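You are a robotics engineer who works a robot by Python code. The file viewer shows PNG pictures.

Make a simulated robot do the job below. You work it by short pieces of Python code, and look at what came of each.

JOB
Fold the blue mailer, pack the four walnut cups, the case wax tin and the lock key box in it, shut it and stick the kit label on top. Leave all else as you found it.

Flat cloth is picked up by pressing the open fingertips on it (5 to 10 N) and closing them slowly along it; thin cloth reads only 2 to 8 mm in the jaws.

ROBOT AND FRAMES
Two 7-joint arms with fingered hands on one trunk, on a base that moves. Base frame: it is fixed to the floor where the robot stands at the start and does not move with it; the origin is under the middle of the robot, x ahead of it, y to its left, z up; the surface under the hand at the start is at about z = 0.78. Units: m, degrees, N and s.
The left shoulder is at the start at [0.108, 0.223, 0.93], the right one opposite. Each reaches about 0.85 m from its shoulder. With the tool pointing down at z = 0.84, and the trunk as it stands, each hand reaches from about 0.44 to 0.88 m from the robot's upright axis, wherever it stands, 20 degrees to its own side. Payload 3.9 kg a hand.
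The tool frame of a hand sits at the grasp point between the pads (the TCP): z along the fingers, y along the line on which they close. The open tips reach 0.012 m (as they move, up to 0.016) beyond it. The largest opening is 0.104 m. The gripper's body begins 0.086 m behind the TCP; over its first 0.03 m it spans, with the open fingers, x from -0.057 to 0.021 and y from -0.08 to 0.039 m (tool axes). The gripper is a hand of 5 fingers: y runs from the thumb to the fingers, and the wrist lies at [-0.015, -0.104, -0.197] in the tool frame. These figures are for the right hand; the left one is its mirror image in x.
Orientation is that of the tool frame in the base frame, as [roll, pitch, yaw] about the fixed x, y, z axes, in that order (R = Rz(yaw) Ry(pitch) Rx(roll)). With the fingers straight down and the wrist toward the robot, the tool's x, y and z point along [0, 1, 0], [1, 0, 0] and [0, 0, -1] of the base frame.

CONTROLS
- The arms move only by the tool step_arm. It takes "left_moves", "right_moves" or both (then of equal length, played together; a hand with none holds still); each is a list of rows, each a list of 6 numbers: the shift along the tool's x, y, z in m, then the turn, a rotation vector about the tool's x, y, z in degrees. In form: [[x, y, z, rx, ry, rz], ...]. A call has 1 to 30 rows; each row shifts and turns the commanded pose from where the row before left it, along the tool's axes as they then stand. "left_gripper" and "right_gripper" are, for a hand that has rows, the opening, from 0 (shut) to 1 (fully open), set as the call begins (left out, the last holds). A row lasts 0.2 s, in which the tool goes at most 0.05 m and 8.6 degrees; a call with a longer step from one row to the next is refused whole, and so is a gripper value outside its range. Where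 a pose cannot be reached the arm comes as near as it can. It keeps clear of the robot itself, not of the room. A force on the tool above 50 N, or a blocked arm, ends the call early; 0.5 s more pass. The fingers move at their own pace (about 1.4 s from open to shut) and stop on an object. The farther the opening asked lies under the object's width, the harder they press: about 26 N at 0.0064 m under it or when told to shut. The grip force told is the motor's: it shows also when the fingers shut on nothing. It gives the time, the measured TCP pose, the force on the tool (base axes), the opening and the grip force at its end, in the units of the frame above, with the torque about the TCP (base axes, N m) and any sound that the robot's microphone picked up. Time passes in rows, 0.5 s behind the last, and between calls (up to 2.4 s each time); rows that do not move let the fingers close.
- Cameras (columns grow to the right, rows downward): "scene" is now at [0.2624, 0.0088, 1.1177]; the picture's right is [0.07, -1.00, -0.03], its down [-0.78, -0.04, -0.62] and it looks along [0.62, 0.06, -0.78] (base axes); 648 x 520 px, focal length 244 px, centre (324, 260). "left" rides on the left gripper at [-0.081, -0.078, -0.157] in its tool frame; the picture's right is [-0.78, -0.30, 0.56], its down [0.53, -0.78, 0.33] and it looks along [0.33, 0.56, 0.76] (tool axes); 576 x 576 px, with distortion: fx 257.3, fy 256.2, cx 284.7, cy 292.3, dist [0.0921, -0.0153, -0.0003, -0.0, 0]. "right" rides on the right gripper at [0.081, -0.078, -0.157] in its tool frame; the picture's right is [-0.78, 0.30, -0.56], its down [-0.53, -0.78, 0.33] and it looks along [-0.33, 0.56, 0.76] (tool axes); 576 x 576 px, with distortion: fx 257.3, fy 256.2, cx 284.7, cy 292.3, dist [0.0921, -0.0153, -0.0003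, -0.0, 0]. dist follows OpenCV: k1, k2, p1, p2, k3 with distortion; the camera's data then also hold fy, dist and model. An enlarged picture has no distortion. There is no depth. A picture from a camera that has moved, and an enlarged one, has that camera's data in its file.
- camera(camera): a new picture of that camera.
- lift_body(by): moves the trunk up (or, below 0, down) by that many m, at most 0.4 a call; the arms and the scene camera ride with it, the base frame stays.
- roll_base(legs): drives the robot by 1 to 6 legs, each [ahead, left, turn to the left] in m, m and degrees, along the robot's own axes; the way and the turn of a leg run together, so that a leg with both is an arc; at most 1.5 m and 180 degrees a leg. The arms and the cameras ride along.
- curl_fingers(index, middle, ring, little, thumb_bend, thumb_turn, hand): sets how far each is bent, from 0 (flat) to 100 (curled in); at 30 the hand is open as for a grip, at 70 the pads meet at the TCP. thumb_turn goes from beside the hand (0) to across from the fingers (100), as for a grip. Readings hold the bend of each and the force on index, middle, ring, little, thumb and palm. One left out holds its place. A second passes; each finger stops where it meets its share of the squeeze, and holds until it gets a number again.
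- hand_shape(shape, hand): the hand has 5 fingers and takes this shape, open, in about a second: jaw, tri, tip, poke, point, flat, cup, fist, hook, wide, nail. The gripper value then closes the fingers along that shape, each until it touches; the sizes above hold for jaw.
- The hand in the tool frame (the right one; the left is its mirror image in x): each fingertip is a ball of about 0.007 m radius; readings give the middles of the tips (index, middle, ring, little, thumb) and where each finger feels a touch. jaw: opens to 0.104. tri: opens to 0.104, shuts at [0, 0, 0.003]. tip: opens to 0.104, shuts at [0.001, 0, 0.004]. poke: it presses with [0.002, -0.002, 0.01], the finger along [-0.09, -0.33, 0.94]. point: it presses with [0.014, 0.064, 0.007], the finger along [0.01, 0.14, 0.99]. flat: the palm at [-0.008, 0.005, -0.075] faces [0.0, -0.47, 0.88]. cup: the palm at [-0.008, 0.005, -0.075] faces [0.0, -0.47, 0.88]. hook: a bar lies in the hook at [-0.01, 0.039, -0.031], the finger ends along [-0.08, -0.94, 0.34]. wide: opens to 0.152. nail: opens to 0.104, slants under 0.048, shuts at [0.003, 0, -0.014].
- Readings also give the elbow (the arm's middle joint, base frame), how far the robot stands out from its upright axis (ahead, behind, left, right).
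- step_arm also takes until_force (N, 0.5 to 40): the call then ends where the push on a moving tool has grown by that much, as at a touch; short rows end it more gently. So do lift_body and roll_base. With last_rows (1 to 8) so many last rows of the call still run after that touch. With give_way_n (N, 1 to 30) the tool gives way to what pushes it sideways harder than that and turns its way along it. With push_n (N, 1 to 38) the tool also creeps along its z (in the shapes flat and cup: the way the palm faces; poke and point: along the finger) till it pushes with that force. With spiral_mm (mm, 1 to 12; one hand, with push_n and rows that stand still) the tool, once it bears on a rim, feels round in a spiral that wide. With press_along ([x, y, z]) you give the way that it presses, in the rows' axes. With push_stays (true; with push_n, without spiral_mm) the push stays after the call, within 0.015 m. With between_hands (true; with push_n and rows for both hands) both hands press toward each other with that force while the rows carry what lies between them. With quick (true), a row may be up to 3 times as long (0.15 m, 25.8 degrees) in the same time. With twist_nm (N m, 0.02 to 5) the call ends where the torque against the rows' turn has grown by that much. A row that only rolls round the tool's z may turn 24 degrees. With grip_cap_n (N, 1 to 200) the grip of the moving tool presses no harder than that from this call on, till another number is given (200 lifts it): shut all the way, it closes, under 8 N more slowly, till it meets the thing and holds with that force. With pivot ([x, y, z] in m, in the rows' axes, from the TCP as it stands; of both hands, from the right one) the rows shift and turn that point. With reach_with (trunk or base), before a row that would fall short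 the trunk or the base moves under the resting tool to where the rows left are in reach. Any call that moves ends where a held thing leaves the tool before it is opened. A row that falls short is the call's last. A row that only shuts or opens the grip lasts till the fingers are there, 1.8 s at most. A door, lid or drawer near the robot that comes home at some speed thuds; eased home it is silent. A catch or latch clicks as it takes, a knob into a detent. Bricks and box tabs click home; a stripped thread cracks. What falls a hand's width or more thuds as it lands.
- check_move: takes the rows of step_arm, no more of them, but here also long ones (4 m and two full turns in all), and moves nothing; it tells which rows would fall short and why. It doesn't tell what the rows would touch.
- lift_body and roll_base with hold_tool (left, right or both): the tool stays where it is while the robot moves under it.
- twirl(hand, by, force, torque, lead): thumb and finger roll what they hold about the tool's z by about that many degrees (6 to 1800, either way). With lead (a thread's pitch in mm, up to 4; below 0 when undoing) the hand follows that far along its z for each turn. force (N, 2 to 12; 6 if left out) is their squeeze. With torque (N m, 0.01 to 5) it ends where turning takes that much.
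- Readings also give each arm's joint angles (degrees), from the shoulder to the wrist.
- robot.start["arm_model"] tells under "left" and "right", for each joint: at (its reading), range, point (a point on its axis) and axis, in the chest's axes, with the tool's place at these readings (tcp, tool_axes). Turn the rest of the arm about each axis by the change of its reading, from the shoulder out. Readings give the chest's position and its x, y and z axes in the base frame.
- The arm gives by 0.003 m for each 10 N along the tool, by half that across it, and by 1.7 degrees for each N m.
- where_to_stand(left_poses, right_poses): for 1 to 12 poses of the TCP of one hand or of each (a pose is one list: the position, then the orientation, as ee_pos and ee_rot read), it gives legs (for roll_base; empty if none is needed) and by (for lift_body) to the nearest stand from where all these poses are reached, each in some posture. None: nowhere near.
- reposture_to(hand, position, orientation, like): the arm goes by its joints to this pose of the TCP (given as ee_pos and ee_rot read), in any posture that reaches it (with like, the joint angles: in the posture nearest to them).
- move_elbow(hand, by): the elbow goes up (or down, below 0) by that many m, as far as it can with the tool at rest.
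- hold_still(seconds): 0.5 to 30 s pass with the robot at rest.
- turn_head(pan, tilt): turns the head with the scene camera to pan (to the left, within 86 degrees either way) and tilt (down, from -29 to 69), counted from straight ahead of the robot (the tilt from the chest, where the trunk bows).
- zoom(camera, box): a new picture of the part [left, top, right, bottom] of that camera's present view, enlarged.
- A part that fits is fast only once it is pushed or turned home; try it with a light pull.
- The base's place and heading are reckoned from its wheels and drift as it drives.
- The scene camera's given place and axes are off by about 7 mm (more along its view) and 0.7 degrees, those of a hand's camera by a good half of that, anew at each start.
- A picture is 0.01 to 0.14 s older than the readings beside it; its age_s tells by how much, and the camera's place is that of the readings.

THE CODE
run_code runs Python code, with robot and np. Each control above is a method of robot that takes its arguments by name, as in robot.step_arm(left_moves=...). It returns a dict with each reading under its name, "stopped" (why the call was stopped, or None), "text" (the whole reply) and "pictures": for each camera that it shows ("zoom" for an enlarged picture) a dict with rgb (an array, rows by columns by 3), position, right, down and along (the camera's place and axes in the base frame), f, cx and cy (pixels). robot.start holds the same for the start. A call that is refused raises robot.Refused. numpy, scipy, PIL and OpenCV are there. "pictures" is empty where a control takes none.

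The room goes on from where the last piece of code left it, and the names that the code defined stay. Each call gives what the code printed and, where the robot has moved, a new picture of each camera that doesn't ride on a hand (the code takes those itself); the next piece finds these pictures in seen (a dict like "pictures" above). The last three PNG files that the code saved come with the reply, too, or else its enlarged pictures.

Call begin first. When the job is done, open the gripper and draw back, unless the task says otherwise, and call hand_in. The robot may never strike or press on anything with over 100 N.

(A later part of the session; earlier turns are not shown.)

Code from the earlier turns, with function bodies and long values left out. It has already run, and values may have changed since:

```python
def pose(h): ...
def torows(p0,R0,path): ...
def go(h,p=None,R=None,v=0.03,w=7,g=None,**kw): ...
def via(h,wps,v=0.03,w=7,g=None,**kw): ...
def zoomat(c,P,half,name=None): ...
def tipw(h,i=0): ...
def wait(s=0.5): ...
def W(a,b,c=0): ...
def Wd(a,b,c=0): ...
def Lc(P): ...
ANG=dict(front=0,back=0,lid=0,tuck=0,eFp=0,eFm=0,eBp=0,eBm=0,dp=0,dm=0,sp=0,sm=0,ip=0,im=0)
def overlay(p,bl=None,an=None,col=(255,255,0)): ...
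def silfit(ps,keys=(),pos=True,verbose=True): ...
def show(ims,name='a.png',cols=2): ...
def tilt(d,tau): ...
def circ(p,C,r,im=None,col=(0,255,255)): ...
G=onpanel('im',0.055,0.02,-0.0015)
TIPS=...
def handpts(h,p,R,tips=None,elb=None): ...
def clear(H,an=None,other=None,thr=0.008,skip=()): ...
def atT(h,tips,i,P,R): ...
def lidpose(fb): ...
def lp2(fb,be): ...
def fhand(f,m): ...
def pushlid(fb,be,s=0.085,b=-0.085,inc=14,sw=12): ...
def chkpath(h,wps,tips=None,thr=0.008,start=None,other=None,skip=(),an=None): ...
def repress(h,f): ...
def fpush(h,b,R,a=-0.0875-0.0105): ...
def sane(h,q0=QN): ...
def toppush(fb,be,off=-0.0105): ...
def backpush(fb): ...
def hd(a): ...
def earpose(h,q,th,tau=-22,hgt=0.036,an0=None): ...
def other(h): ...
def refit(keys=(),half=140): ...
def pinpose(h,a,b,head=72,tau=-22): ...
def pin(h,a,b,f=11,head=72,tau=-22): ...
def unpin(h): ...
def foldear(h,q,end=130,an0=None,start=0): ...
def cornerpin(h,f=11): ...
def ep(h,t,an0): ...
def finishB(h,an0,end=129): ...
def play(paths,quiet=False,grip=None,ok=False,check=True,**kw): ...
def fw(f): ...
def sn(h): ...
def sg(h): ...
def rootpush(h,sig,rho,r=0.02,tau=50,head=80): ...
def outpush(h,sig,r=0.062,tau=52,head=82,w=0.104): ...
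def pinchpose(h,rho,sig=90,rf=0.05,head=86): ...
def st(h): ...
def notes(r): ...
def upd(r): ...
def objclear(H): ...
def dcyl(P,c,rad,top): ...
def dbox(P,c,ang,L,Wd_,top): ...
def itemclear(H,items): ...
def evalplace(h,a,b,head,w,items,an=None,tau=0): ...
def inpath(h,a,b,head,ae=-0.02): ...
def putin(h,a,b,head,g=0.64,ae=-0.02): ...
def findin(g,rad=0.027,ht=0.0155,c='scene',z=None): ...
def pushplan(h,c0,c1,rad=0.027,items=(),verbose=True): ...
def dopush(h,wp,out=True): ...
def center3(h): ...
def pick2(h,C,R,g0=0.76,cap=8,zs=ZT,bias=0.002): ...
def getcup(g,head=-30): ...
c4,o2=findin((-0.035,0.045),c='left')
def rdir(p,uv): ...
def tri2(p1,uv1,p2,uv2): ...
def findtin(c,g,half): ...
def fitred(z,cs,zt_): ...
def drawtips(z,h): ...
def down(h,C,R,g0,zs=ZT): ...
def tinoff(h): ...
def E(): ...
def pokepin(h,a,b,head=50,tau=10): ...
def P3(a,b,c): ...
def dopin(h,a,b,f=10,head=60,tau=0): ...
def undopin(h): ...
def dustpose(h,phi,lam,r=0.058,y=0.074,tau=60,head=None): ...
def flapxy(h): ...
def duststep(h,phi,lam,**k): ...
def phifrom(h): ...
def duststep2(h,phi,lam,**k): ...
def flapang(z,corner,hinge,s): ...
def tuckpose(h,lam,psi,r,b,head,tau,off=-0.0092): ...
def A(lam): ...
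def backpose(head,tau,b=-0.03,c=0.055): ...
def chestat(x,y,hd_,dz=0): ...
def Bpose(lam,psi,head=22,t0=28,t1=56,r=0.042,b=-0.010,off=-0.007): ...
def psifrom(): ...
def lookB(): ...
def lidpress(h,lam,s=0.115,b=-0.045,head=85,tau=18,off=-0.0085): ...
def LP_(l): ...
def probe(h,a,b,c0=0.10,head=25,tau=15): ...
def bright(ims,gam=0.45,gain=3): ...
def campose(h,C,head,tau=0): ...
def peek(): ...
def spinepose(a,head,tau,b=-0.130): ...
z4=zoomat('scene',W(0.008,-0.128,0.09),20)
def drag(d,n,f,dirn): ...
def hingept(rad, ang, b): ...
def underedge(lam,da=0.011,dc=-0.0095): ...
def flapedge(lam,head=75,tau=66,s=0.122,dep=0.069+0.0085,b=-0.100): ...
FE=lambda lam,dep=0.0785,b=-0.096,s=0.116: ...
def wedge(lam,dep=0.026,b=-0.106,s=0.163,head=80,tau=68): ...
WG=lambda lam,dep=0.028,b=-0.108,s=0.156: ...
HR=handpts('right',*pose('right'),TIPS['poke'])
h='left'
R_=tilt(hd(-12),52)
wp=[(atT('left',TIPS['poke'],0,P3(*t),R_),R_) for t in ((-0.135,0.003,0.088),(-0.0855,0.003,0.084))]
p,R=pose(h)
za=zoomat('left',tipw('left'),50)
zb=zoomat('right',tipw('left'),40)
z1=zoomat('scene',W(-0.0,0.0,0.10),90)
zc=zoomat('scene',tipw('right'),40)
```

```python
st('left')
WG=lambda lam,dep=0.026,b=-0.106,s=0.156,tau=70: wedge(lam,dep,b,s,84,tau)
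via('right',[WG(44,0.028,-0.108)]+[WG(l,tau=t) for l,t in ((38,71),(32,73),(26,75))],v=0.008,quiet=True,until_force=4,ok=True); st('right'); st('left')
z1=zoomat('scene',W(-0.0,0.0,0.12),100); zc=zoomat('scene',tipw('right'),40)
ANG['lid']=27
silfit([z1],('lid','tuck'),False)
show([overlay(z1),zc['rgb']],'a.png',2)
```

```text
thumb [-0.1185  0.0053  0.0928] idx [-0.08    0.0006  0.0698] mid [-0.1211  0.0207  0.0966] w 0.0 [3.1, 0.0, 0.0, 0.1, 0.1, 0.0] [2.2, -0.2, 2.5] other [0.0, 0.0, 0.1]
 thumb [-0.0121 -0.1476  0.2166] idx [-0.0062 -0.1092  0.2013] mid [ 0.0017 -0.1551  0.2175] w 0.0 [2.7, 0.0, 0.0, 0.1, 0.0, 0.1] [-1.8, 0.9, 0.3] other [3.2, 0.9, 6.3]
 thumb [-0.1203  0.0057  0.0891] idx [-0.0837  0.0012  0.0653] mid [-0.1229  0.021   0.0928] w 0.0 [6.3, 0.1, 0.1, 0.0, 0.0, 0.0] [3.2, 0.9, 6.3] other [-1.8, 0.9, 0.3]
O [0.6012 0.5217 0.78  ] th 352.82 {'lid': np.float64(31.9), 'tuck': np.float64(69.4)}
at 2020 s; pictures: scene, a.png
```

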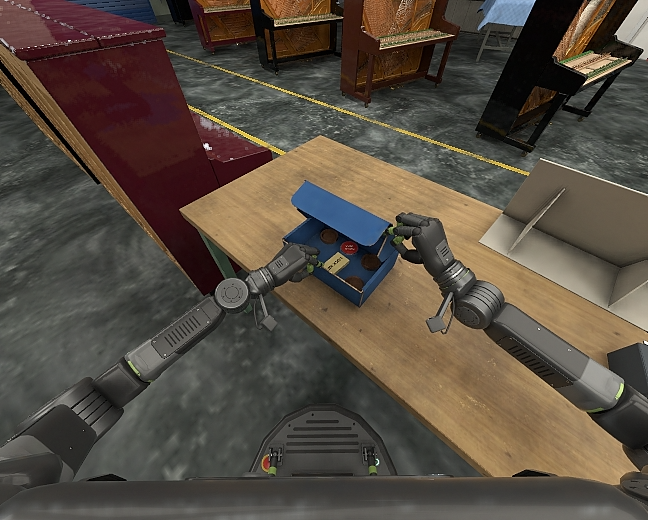

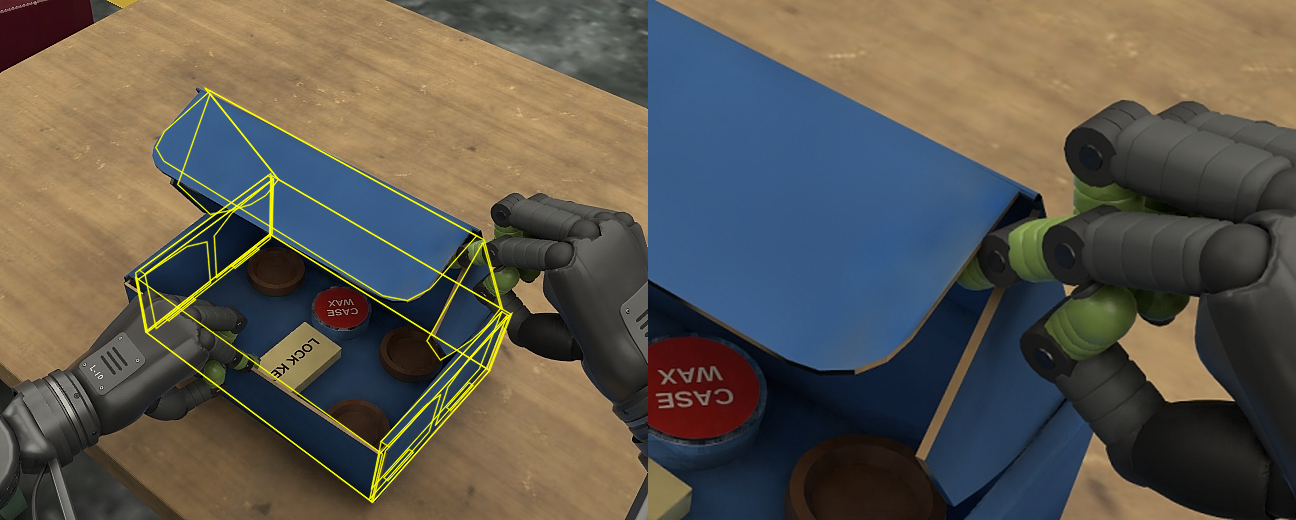

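```python
z3=zoomat('left',P3(-0.04,-0.03,0.1),230); z2=zoomat('right',P3(-0.0,-0.05,0.1),220)
silfit([z1,z3,z2],('lid','tuck'),True); st('right'); st('left')
show([overlay(z1),overlay(z2),overlay(z3)],'a.png',2)
```

```text
O [0.5956 0.525  0.78  ] th 354.73 {'lid': np.float64(30.4), 'tuck': np.float64(80.4)}
 thumb [-0.0111 -0.1498  0.2166] idx [-0.0039 -0.1117  0.2013] mid [ 0.0025 -0.1579  0.2175] w 0.0 [2.7, 0.0, 0.0, 0.1, 0.0, 0.1] [-1.8, 0.9, 0.3] other [3.2, 0.9, 6.3]
 thumb [-0.1142  0.0069  0.0891] idx [-0.0777  0.0013  0.0653] mid [-0.1162  0.0224  0.0928] w 0.0 [6.3, 0.1, 0.1, 0.0, 0.0, 0.0] [3.2, 0.9, 6.3] other [-1.8, 0.9, 0.3]
at 2020 s; pictures: a.png
```

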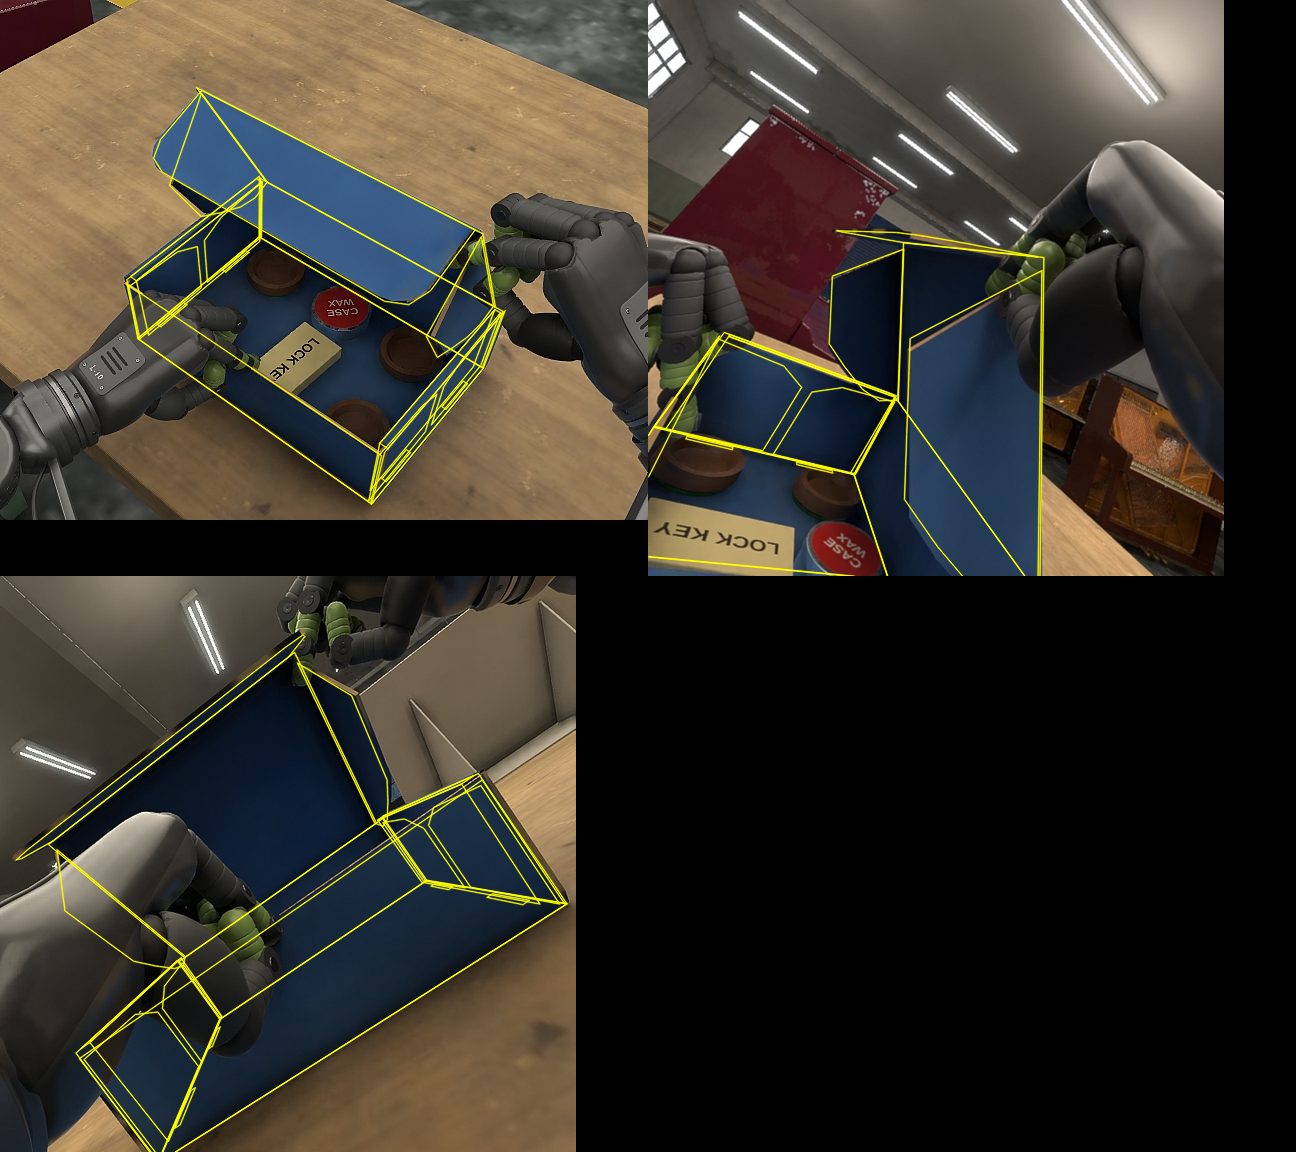

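```python
WG=lambda lam,dep=0.019,b=-0.109,s=0.153,tau=75: wedge(lam,dep,b,s,84,tau)
via('right',[WG(l) for l in (28,22,16,10,5)],v=0.008,quiet=True,until_force=4,ok=True); st('right'); st('left')
z1=zoomat('scene',W(0.02,0.0,0.12),100); zc=zoomat('scene',tipw('right'),40)
ANG['lid']=6
z3=zoomat('left',P3(-0.0,-0.03,0.12),230); z2=zoomat('right',P3(0.02,-0.05,0.12),220)
silfit([z1,z3,z2],('lid','tuck'),True); st('right')
show([overlay(z1),zc['rgb'],overlay(z2),overlay(z3)],'a.png',2)
```

```text
thumb [ 0.0445 -0.1523  0.2414] idx [ 0.0513 -0.1126  0.2295] mid [ 0.0584 -0.16    0.2422] w 0.0 [3.3, 0.0, 0.0, 0.1, 0.0, 0.0] [-0.4, 2.3, 3.2] other [0.1, 0.3, 5.3]
 thumb [-0.1136  0.0073  0.0835] idx [-0.075   0.0008  0.0619] mid [-0.1142  0.0231  0.087 ] w 0.0 [4.4, 0.6, 0.1, 0.0, 0.1, 0.0] [0.1, 0.3, 5.3] other [-0.4, 2.3, 3.2]
O [0.5934 0.5234 0.78  ] th 355.74 {'lid': np.float64(7.0), 'tuck': np.float64(78.4)}
 thumb [ 0.0438 -0.1513  0.2414] idx [ 0.0513 -0.1117  0.2295] mid [ 0.0575 -0.1592  0.2422] w 0.0 [3.3, 0.0, 0.0, 0.1, 0.0, 0.0] [-0.4, 2.3, 3.2] other [0.1, 0.3, 5.3]
at 2023 s; pictures: scene, a.png
```

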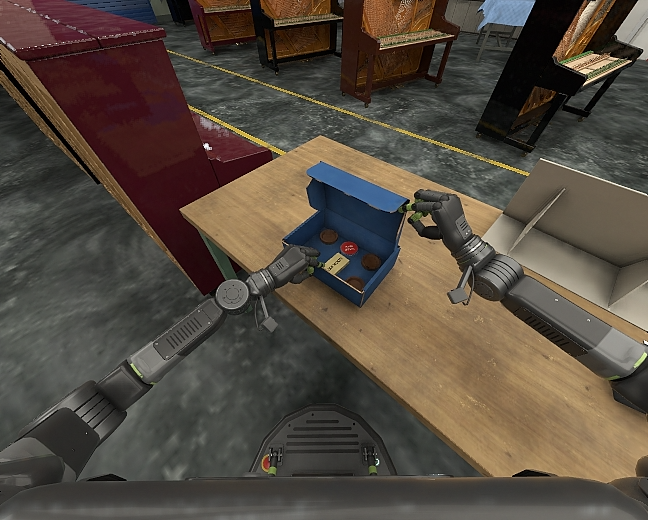

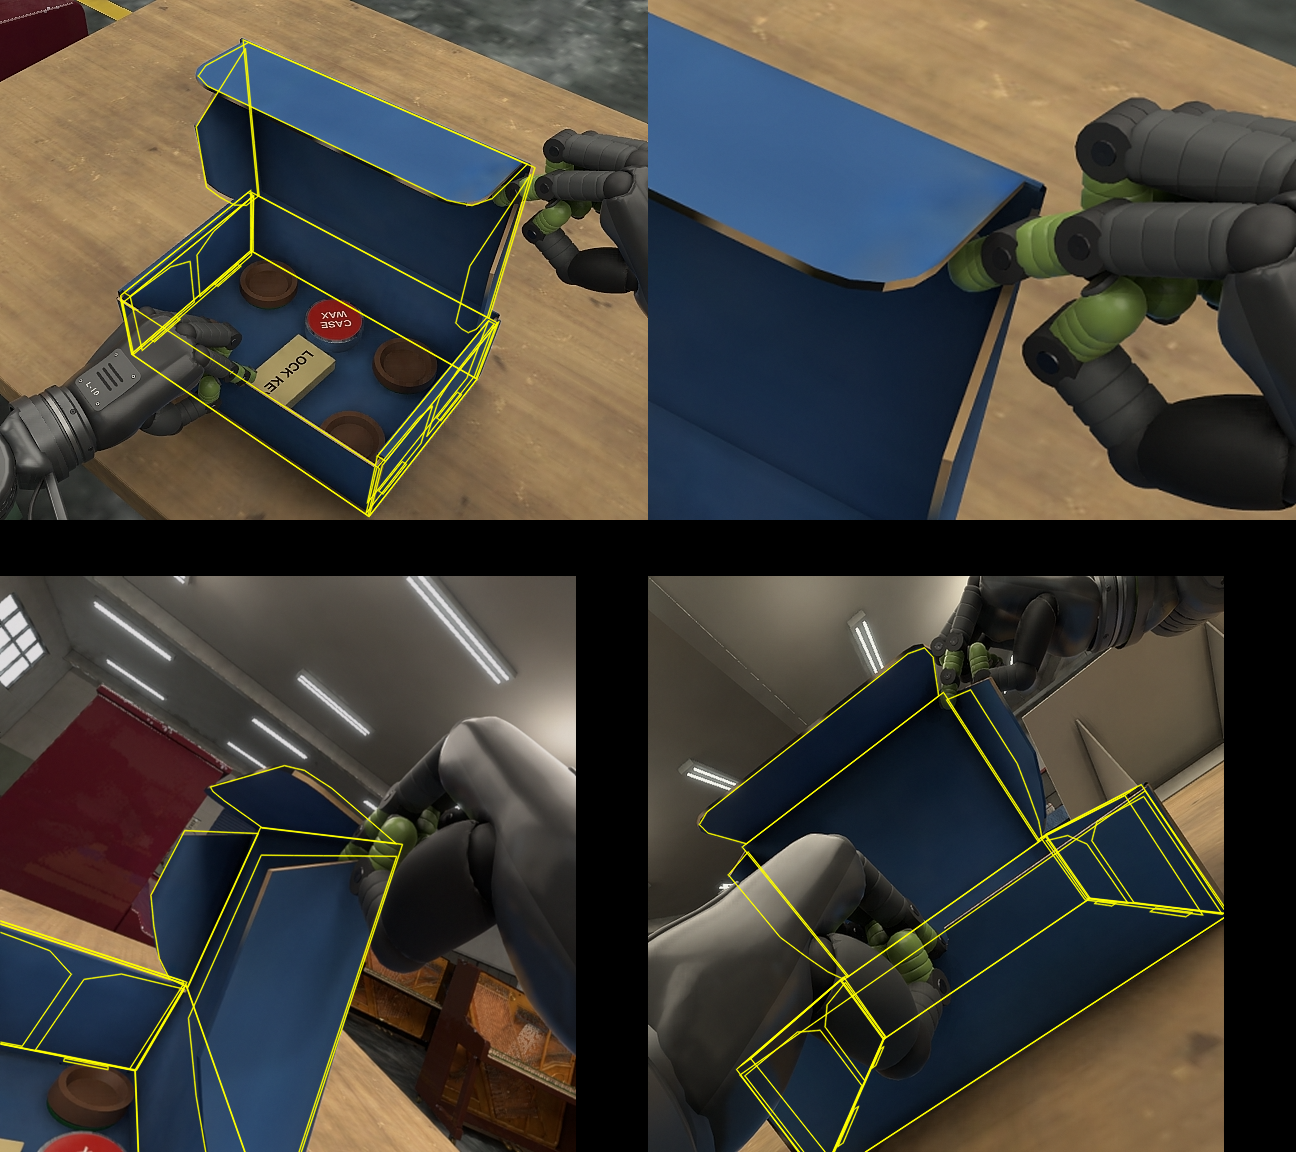

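```python
WG=lambda lam,dep=0.018,b=-0.109,s=0.157,tau=80: wedge(lam,dep,b,s,84,tau)
via('right',[WG(l) for l in (5,0,-6,-12,-18)],v=0.008,quiet=True,until_force=4,ok=True); st('right'); st('left')
z1=zoomat('scene',W(0.04,0.0,0.12),100); zc=zoomat('scene',tipw('right'),40)
ANG['lid']=-16; ANG['dm']=78
z3=zoomat('left',P3(-0.0,-0.03,0.12),230); z2=zoomat('right',P3(0.04,-0.05,0.12),220)
silfit([z1,z3,z2],('lid','tuck','dm'),True); st('right')
show([overlay(z1),zc['rgb'],overlay(z2),overlay(z3)],'a.png',2)
```

```text
right t=2026.9 pos=[0.7046, 0.4029, 1.0166] err=[-0.7  0.8  1.1]mm 0.3deg F=[0.2, 2.0, 5.2] w=0.0 ff=[4.5, 0.1, 0.0, 0.0, 0.0, 0.0] touch=[[0.0019, -0.0035, -0.0122], None, None, None, None]
  NOTE: ["stopped in row 12 (right hand): the force on the tool changed by as much as was asked; the commanded pose now lies on the row's line, as far along as the tool got"]
 thumb [ 0.1099 -0.1518  0.2412] idx [ 0.1154 -0.1123  0.23  ] mid [ 0.1238 -0.1594  0.2415] w 0.0 [4.5, 0.1, 0.0, 0.0, 0.0, 0.0] [0.2, 2.0, 5.2] other [0.1, -0.6, 6.4]
 thumb [-0.112   0.0122  0.0834] idx [-0.0732  0.0054  0.0608] mid [-0.1138  0.0275  0.0866] w 0.0 [5.8, 1.8, 0.0, 0.0, 0.1, 0.0] [0.1, -0.6, 6.4] other [0.2, 2.0, 5.2]
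O [0.6    0.5282 0.78  ] th 356.18 {'lid': np.float64(-15.2), 'tuck': np.float64(71.1), 'dm': np.float64(64.3)}
 thumb [ 0.1025 -0.1579  0.2412] idx [ 0.1082 -0.1185  0.23  ] mid [ 0.1163 -0.1657  0.2415] w 0.0 [4.5, 0.1, 0.0, 0.0, 0.0, 0.0] [0.2, 2.0, 5.2] other [0.1, -0.6, 6.4]
at 2027 s; pictures: scene, a.png
```

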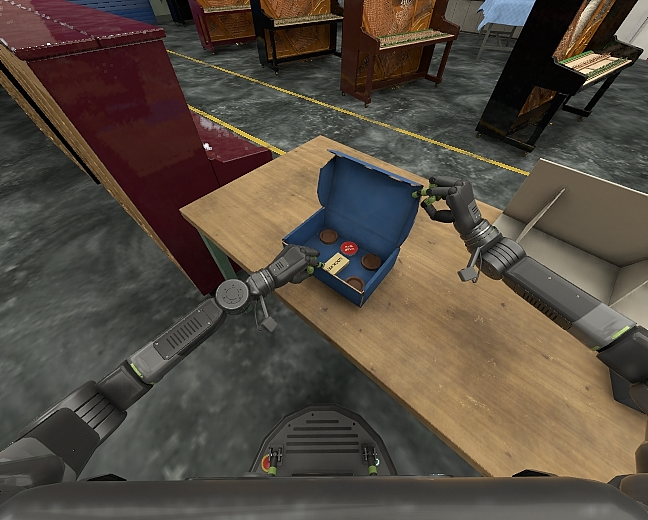

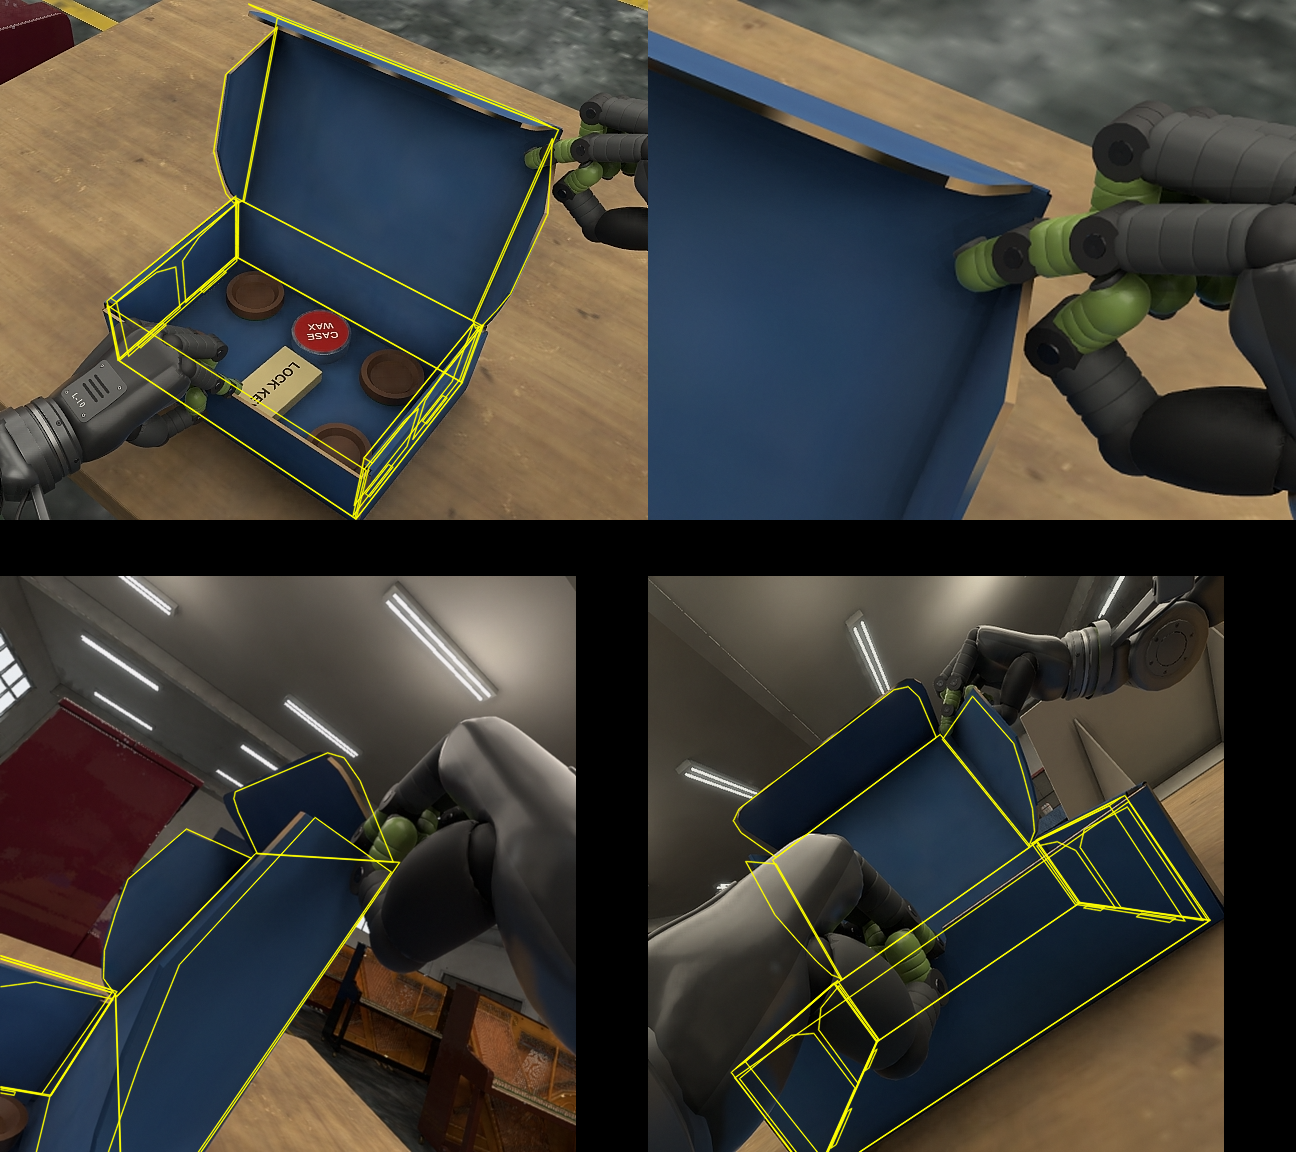

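```python
pr,Rr=pose('right')
go('right',pr+Wd(-0.004,0,0.006),Rr,v=0.004,quiet=True); st('right')
go('right',pr+Wd(-0.028,0,0.010),Rr,v=0.008,quiet=True); st('right')
zc=zoomat('scene',tipw('right'),40)
z1=zoomat('scene',W(0.04,0.0,0.12),100)
show([z1['rgb'],zc['rgb']],'a.png',2)
```

```text
thumb [ 0.098  -0.1593  0.2451] idx [ 0.1034 -0.1225  0.2321] mid [ 0.1119 -0.1669  0.2454] w 0.0 [2.0, 0.0, 0.0, 0.0, 0.0, 0.0] [-0.9, 1.4, 0.5] other [-0.7, -1.0, 6.6]
 thumb [ 0.0733 -0.1581  0.2524] idx [ 0.0826 -0.1156  0.2466] mid [ 0.0872 -0.1658  0.2527] w 0.0 [1.7, 0.1, 0.0, 0.0, 0.0, 0.0] [-0.7, -0.4, -1.8] other [1.3, -0.1, 5.5]
at 2030 s; pictures: scene, a.png
```

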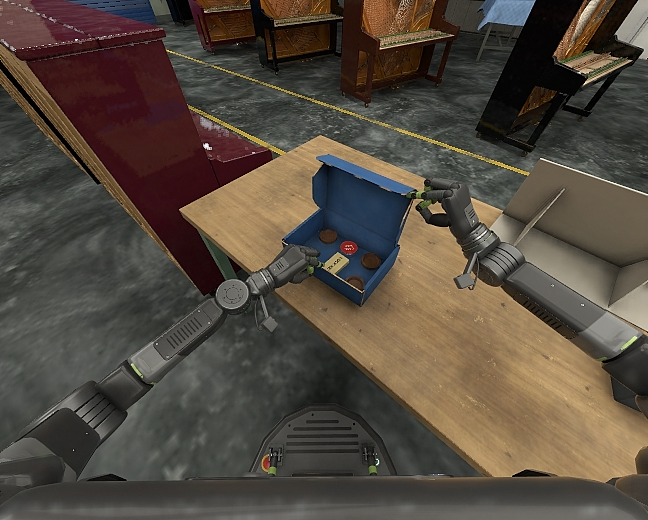

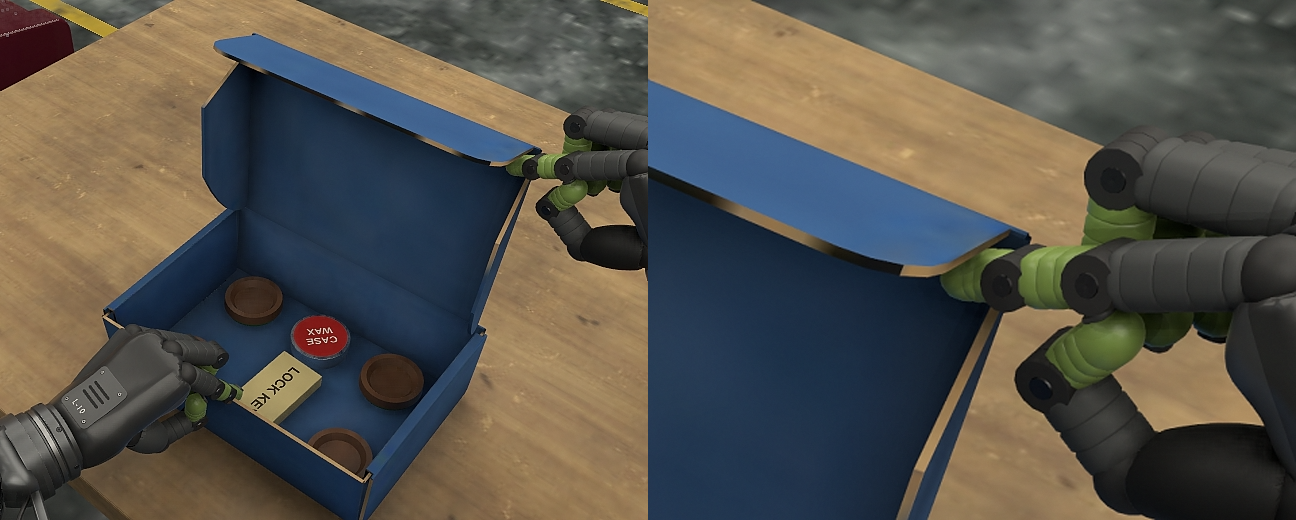

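```python
pr,Rr=pose('right')
go('right',pr+Wd(-0.010,0,-0.005),Rr,v=0.005,quiet=True); st('right')
go('right',pr+Wd(-0.030,0,-0.007),Rr,v=0.008,quiet=True); st('right')
zc=zoomat('scene',tipw('right'),40)
z1=zoomat('scene',W(0.04,0.0,0.12),100)
show([z1['rgb'],zc['rgb']],'a.png',2)
```

```text
thumb [ 0.0638 -0.1582  0.246 ] idx [ 0.0721 -0.1139  0.2431] mid [ 0.0776 -0.1659  0.2463] w 0.0 [0.0, 0.0, 0.0, 0.0, 0.0, 0.0] [-0.2, 0.1, -0.5] other [1.5, -0.5, 7.5]
 thumb [ 0.0435 -0.1583  0.245 ] idx [ 0.0507 -0.1159  0.2391] mid [ 0.0573 -0.166   0.2453] w 0.0 [0.0, 0.0, 0.0, 0.0, 0.0, 0.0] [-0.2, -0.4, -0.1] other [2.5, -1.8, 6.8]
at 2032 s; pictures: scene, a.png
```

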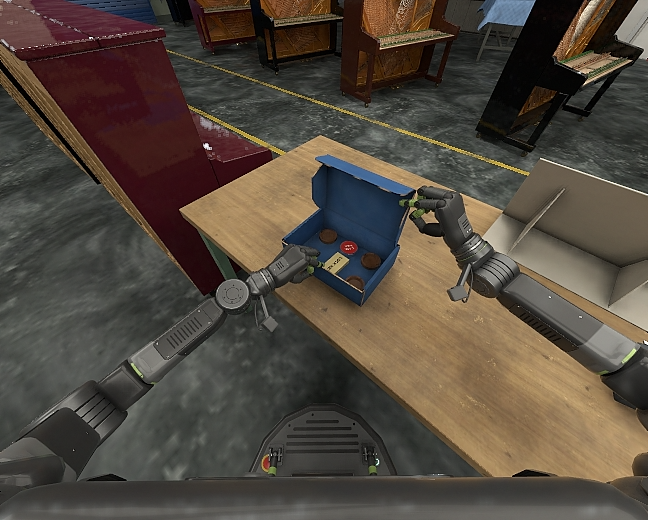

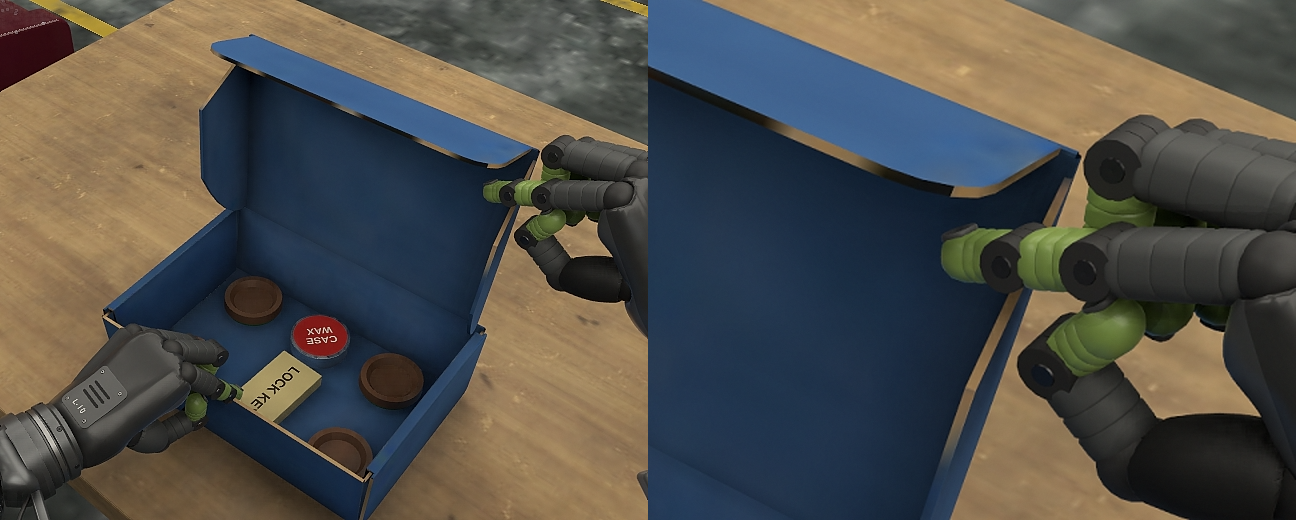

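```python
pr,Rr=pose('right')
go('right',pr+Wd(-0.01,-0.06,0.012),Rr,v=0.012,quiet=True); st('right')
p,R=pose('left')
go('left',p+Wd(0.002,0,0.012),R,v=0.004,quiet=True); go('left',p+Wd(-0.006,0,0.045),R,v=0.01,quiet=True); st('left')
go('left',p+Wd(-0.05,0.10,0.08),R,v=0.03,quiet=True)
ANG.update(lid=-3,tuck=78,dm=78,dp=94)
z1=zoomat('scene',W(0.04,0.0,0.12),105)
z3=zoomat('left',P3(-0.0,-0.0,0.12),230); z2=zoomat('right',P3(0.04,-0.05,0.12),220)
silfit([z1,z3,z2],('lid','tuck','dm','dp'),True)
show([overlay(z1),overlay(z2),overlay(z3)],'a.png',2)
HL=handpts('left',*pose('left'),TIPS['poke'])
for C in ((-0.07,-0.07,0.30),(-0.05,-0.09,0.30)):
  for head in (10,30,50):
    for tau in (-25,-10):
        p_,R_=campose('right',P3(*C),head,tau)
        c=clear(handpts('right',p_,R_,TIPS['poke']),None,HL,0.03)
        t=robot.check_move(right_moves=torows(*pose('right'),[(p_,R_)]))['text'][:22]
        print(C,head,tau,np.round(Lc(p_),3),t,min([v for k,v in c.items() if k!='hands']+[99]),c['hands'][0])
```

```text
thumb [ 0.0332 -0.2198  0.2579] idx [ 0.0405 -0.1774  0.252 ] mid [ 0.0471 -0.2275  0.2582] w 0.0 [0.0, 0.0, 0.0, 0.0, 0.0, 0.1] [0.7, 0.3, -0.4] other [3.2, -0.9, 7.0]
 thumb [-0.1236  0.0083  0.1295] idx [-0.0882  0.001   0.105 ] mid [-0.1252  0.0224  0.1323] w 0.0 [0.1, 0.0, 0.0, 0.0, 0.0, 0.1] [0.5, 0.0, -0.7] other [0.3, -0.5, 0.2]
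O [0.5963 0.5259 0.78  ] th 356.85 {'lid': np.float64(-3.3), 'tuck': np.float64(74.3), 'dm': np.float64(76.6), 'dp': np.float64(95.1)}
(-0.07, -0.07, 0.3) 10 -25 [-0.052 -0.149  0.125] every row is in reach
 0 192
(-0.07, -0.07, 0.3) 10 -10 [-0.007 -0.141  0.132] every row is in reach
 -11 191
(-0.07, -0.07, 0.3) 30 -25 [-0.026 -0.138  0.125] every row is in reach
 -10 192
(-0.07, -0.07, 0.3) 30 -10 [ 0.013 -0.115  0.132] every row is in reach
 -17 192
(-0.07, -0.07, 0.3) 50 -25 [-0.005 -0.119  0.125] every row is in reach
 -8 193
(-0.07, -0.07, 0.3) 50 -10 [ 0.024 -0.084  0.132] every row is in reach
 -13 193
(-0.05, -0.09, 0.3) 10 -25 [-0.032 -0.169  0.125] every row is in reach
 -2 215
(-0.05, -0.09, 0.3) 10 -10 [ 0.013 -0.161  0.132] every row is in reach
 -2 214
(-0.05, -0.09, 0.3) 30 -25 [-0.006 -0.158  0.125] every row is in reach
 -13 215
(-0.05, -0.09, 0.3) 30 -10 [ 0.033 -0.135  0.132] every row is in reach
 -14 215
(-0.05, -0.09, 0.3) 50 -25 [ 0.015 -0.139  0.125] every row is in reach
 -18 215
(-0.05, -0.09, 0.3) 50 -10 [ 0.044 -0.104  0.132] every row is in reach
 -18 216
at 2039 s; pictures: scene, a.png
```

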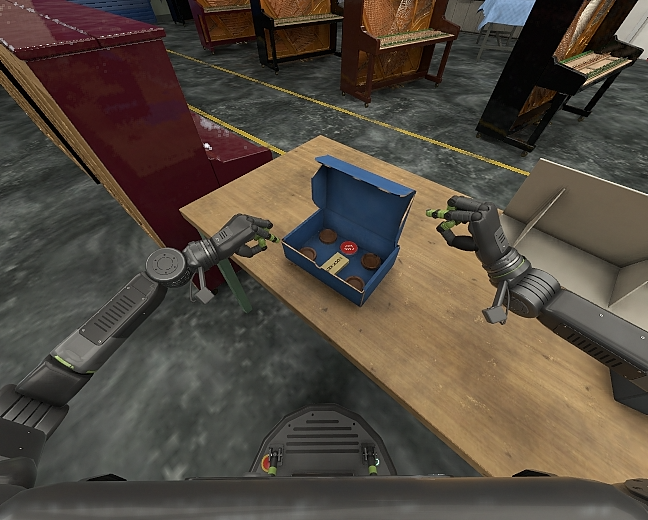

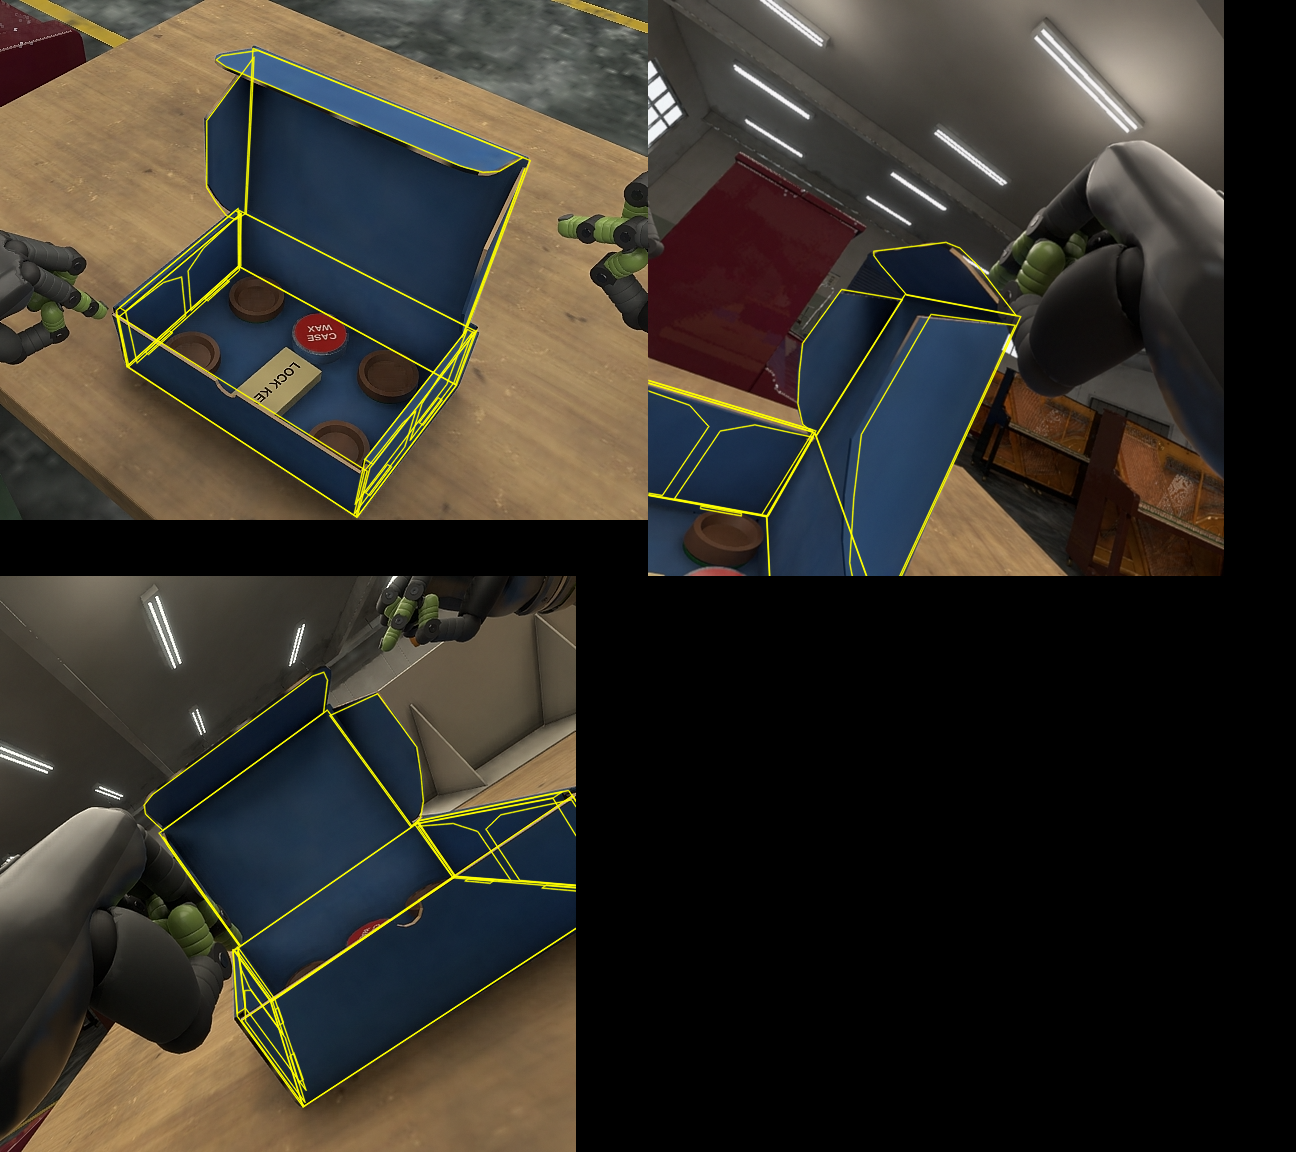

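```python
opts=[]
for C in ((-0.11,-0.07,0.33),(-0.13,-0.07,0.32),(-0.10,-0.09,0.34)):
  for head in (10,25):
    for tau in (-15,-5):
        p_,R_=campose('right',P3(*C),head,tau)
        c=clear(handpts('right',p_,R_,TIPS['poke']),None,HL,0.04)
        t=robot.check_move(right_moves=torows(*pose('right'),[(p_,R_)]))['text'][:22]
        print(C,head,tau,np.round(Lc(p_),3),t.strip(),min([v for k,v in c.items() if k!='hands']+[99]),c['hands'][0])
```

```text
(-0.11, -0.07, 0.33) 10 -15 [-0.062 -0.144  0.158] right hand would fall 24 189
(-0.11, -0.07, 0.33) 10 -5 [-0.033 -0.139  0.167] every row is in reach 10 189
(-0.11, -0.07, 0.33) 25 -15 [-0.044 -0.129  0.158] every row is in reach 7 190
(-0.11, -0.07, 0.33) 25 -5 [-0.018 -0.116  0.167] every row is in reach -3 189
(-0.13, -0.07, 0.32) 10 -15 [-0.082 -0.144  0.148] right hand would fall 99 179
(-0.13, -0.07, 0.32) 10 -5 [-0.053 -0.139  0.157] right hand would fall 29 178
(-0.13, -0.07, 0.32) 25 -15 [-0.064 -0.129  0.148] every row is in reach 19 179
(-0.13, -0.07, 0.32) 25 -5 [-0.038 -0.116  0.157] every row is in reach 14 179
(-0.1, -0.09, 0.34) 10 -15 [-0.052 -0.164  0.168] right hand would fall 28 213
(-0.1, -0.09, 0.34) 10 -5 [-0.023 -0.159  0.177] right hand would fall 15 213
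(-0.1, -0.09, 0.34) 25 -15 [-0.034 -0.149  0.168] every row is in reach 2 214
(-0.1, -0.09, 0.34) 25 -5 [-0.008 -0.136  0.177] every row is in reach -2 214
at 2039 s; pictures: scene
```

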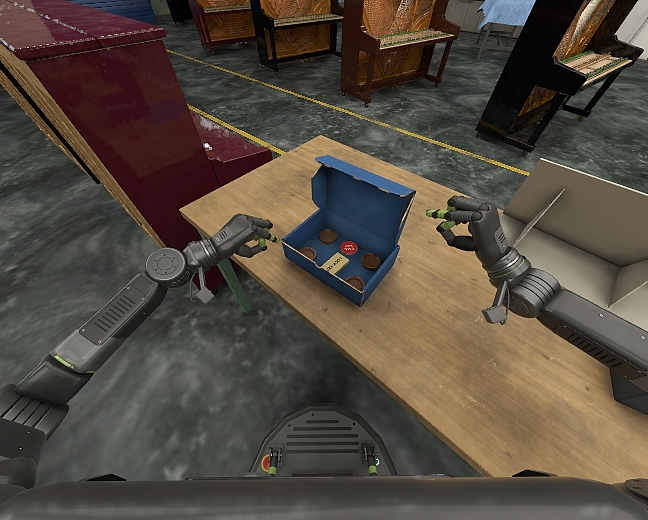

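```python
p_,R_=campose('right',P3(-0.13,-0.07,0.32),25,-15)
mid=(P3(-0.05,-0.22,0.20),R_)
print(chkpath('right',[mid,(p_,R_)],tips=TIPS['poke'],thr=0.02))
via('right',[mid,(p_,R_)],v=0.03,w=7,quiet=True)
wait(0.5) if False else None
z2=zoomat('right',P3(-0.0,-0.0,0.03),170); z1=zoomat('scene',W(0.0,0.0,0.03),60)
o2=overlay(z2); o1=overlay(z1)
G=[(0.052,-0.075),(0.054,0.075),(-0.046,0.078),(-0.044,-0.089)]
for g in G:
    o2=circ(z2,P3(g[0],g[1],0.018),0.027,o2); o1=circ(z1,P3(g[0],g[1],0.018),0.027,o1)
z4=zoomat('right',P3(-0.044,-0.089,0.018),60)
show([o1,o2,circ(z4,P3(-0.044,-0.089,0.018),0.027,overlay(z4))],'a.png',2)
```

```text
{'palm/dm': 19}
Traceback (most recent call last):
  File "code245", line 4, in <module>
    via('right',[mid,(p_,R_)],v=0.03,w=7,quiet=True)
    ~~~^^^^^^^^^^^^^^^^^^^^^^^^^^^^^^^^^^^^^^^^^^^^^
  File "code7", line 50, in via
    return play({h:densify(h,wps,v,w)},grip=None if g is None else {h:g},**kw)
  File "code97", line 8, in play
    if not t.startswith('every row is in reach'): raise Halt('precheck '+h+': '+t[:400])
                                                  ^^^^^^^^^^^^^^^^^^^^^^^^^^^^^^^^^^^^^^
Halt: precheck right: right hand would fall short: row 8, 9, 10 (row 8: joint 4 at its end (1 is at the shoulder); short by 0.006 m and 3.0 degrees; another posture of the arm reaches the last pose; with reach_with the robot looks for a place from which the rows are in reach)
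right fingertips at the last pose, as now bent (base frame): [[0.523, 0.402, 0.925], [0.536, 0.395, 0.975], [0.541, 0.379, 0.983], [0.545, 0.368,
at 2039 s; pictures: scene
```

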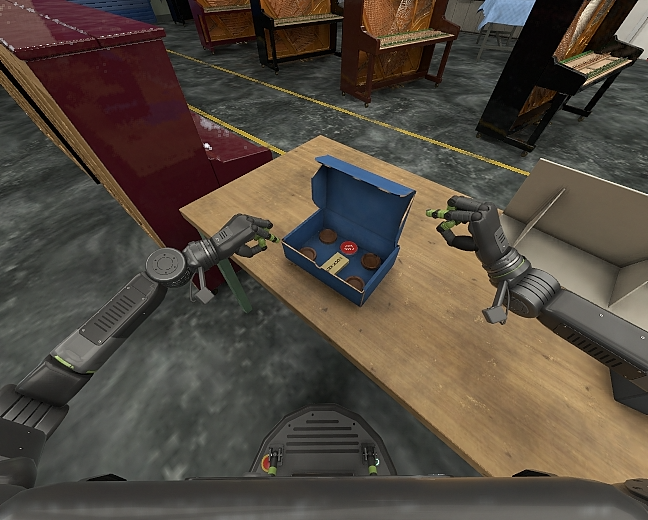

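```python
mid=(P3(0.0,-0.21,0.15),tilt(hd(45),15))
print(chkpath('right',[mid,(p_,R_)],tips=TIPS['poke'],thr=0.02))
via('right',[mid,(p_,R_)],v=0.03,w=7,quiet=True)
z2=zoomat('right',P3(-0.0,-0.0,0.03),170); z1=zoomat('scene',W(0.0,0.0,0.03),60)
o2=overlay(z2); o1=overlay(z1)
G=[(0.052,-0.075),(0.054,0.075),(-0.046,0.078),(-0.044,-0.089)]
for g in G:
    o2=circ(z2,P3(g[0],g[1],0.018),0.027,o2); o1=circ(z1,P3(g[0],g[1],0.018),0.027,o1)
z4=zoomat('right',P3(-0.044,-0.089,0.018),60)
show([o1,o2,circ(z4,P3(-0.044,-0.089,0.018),0.027,overlay(z4))],'a.png',2)
```

```text
{'f1p/dm': 19, 'f2p/dm': 20, 'palm/dm': 19}
at 2044 s; pictures: scene, a.png
```

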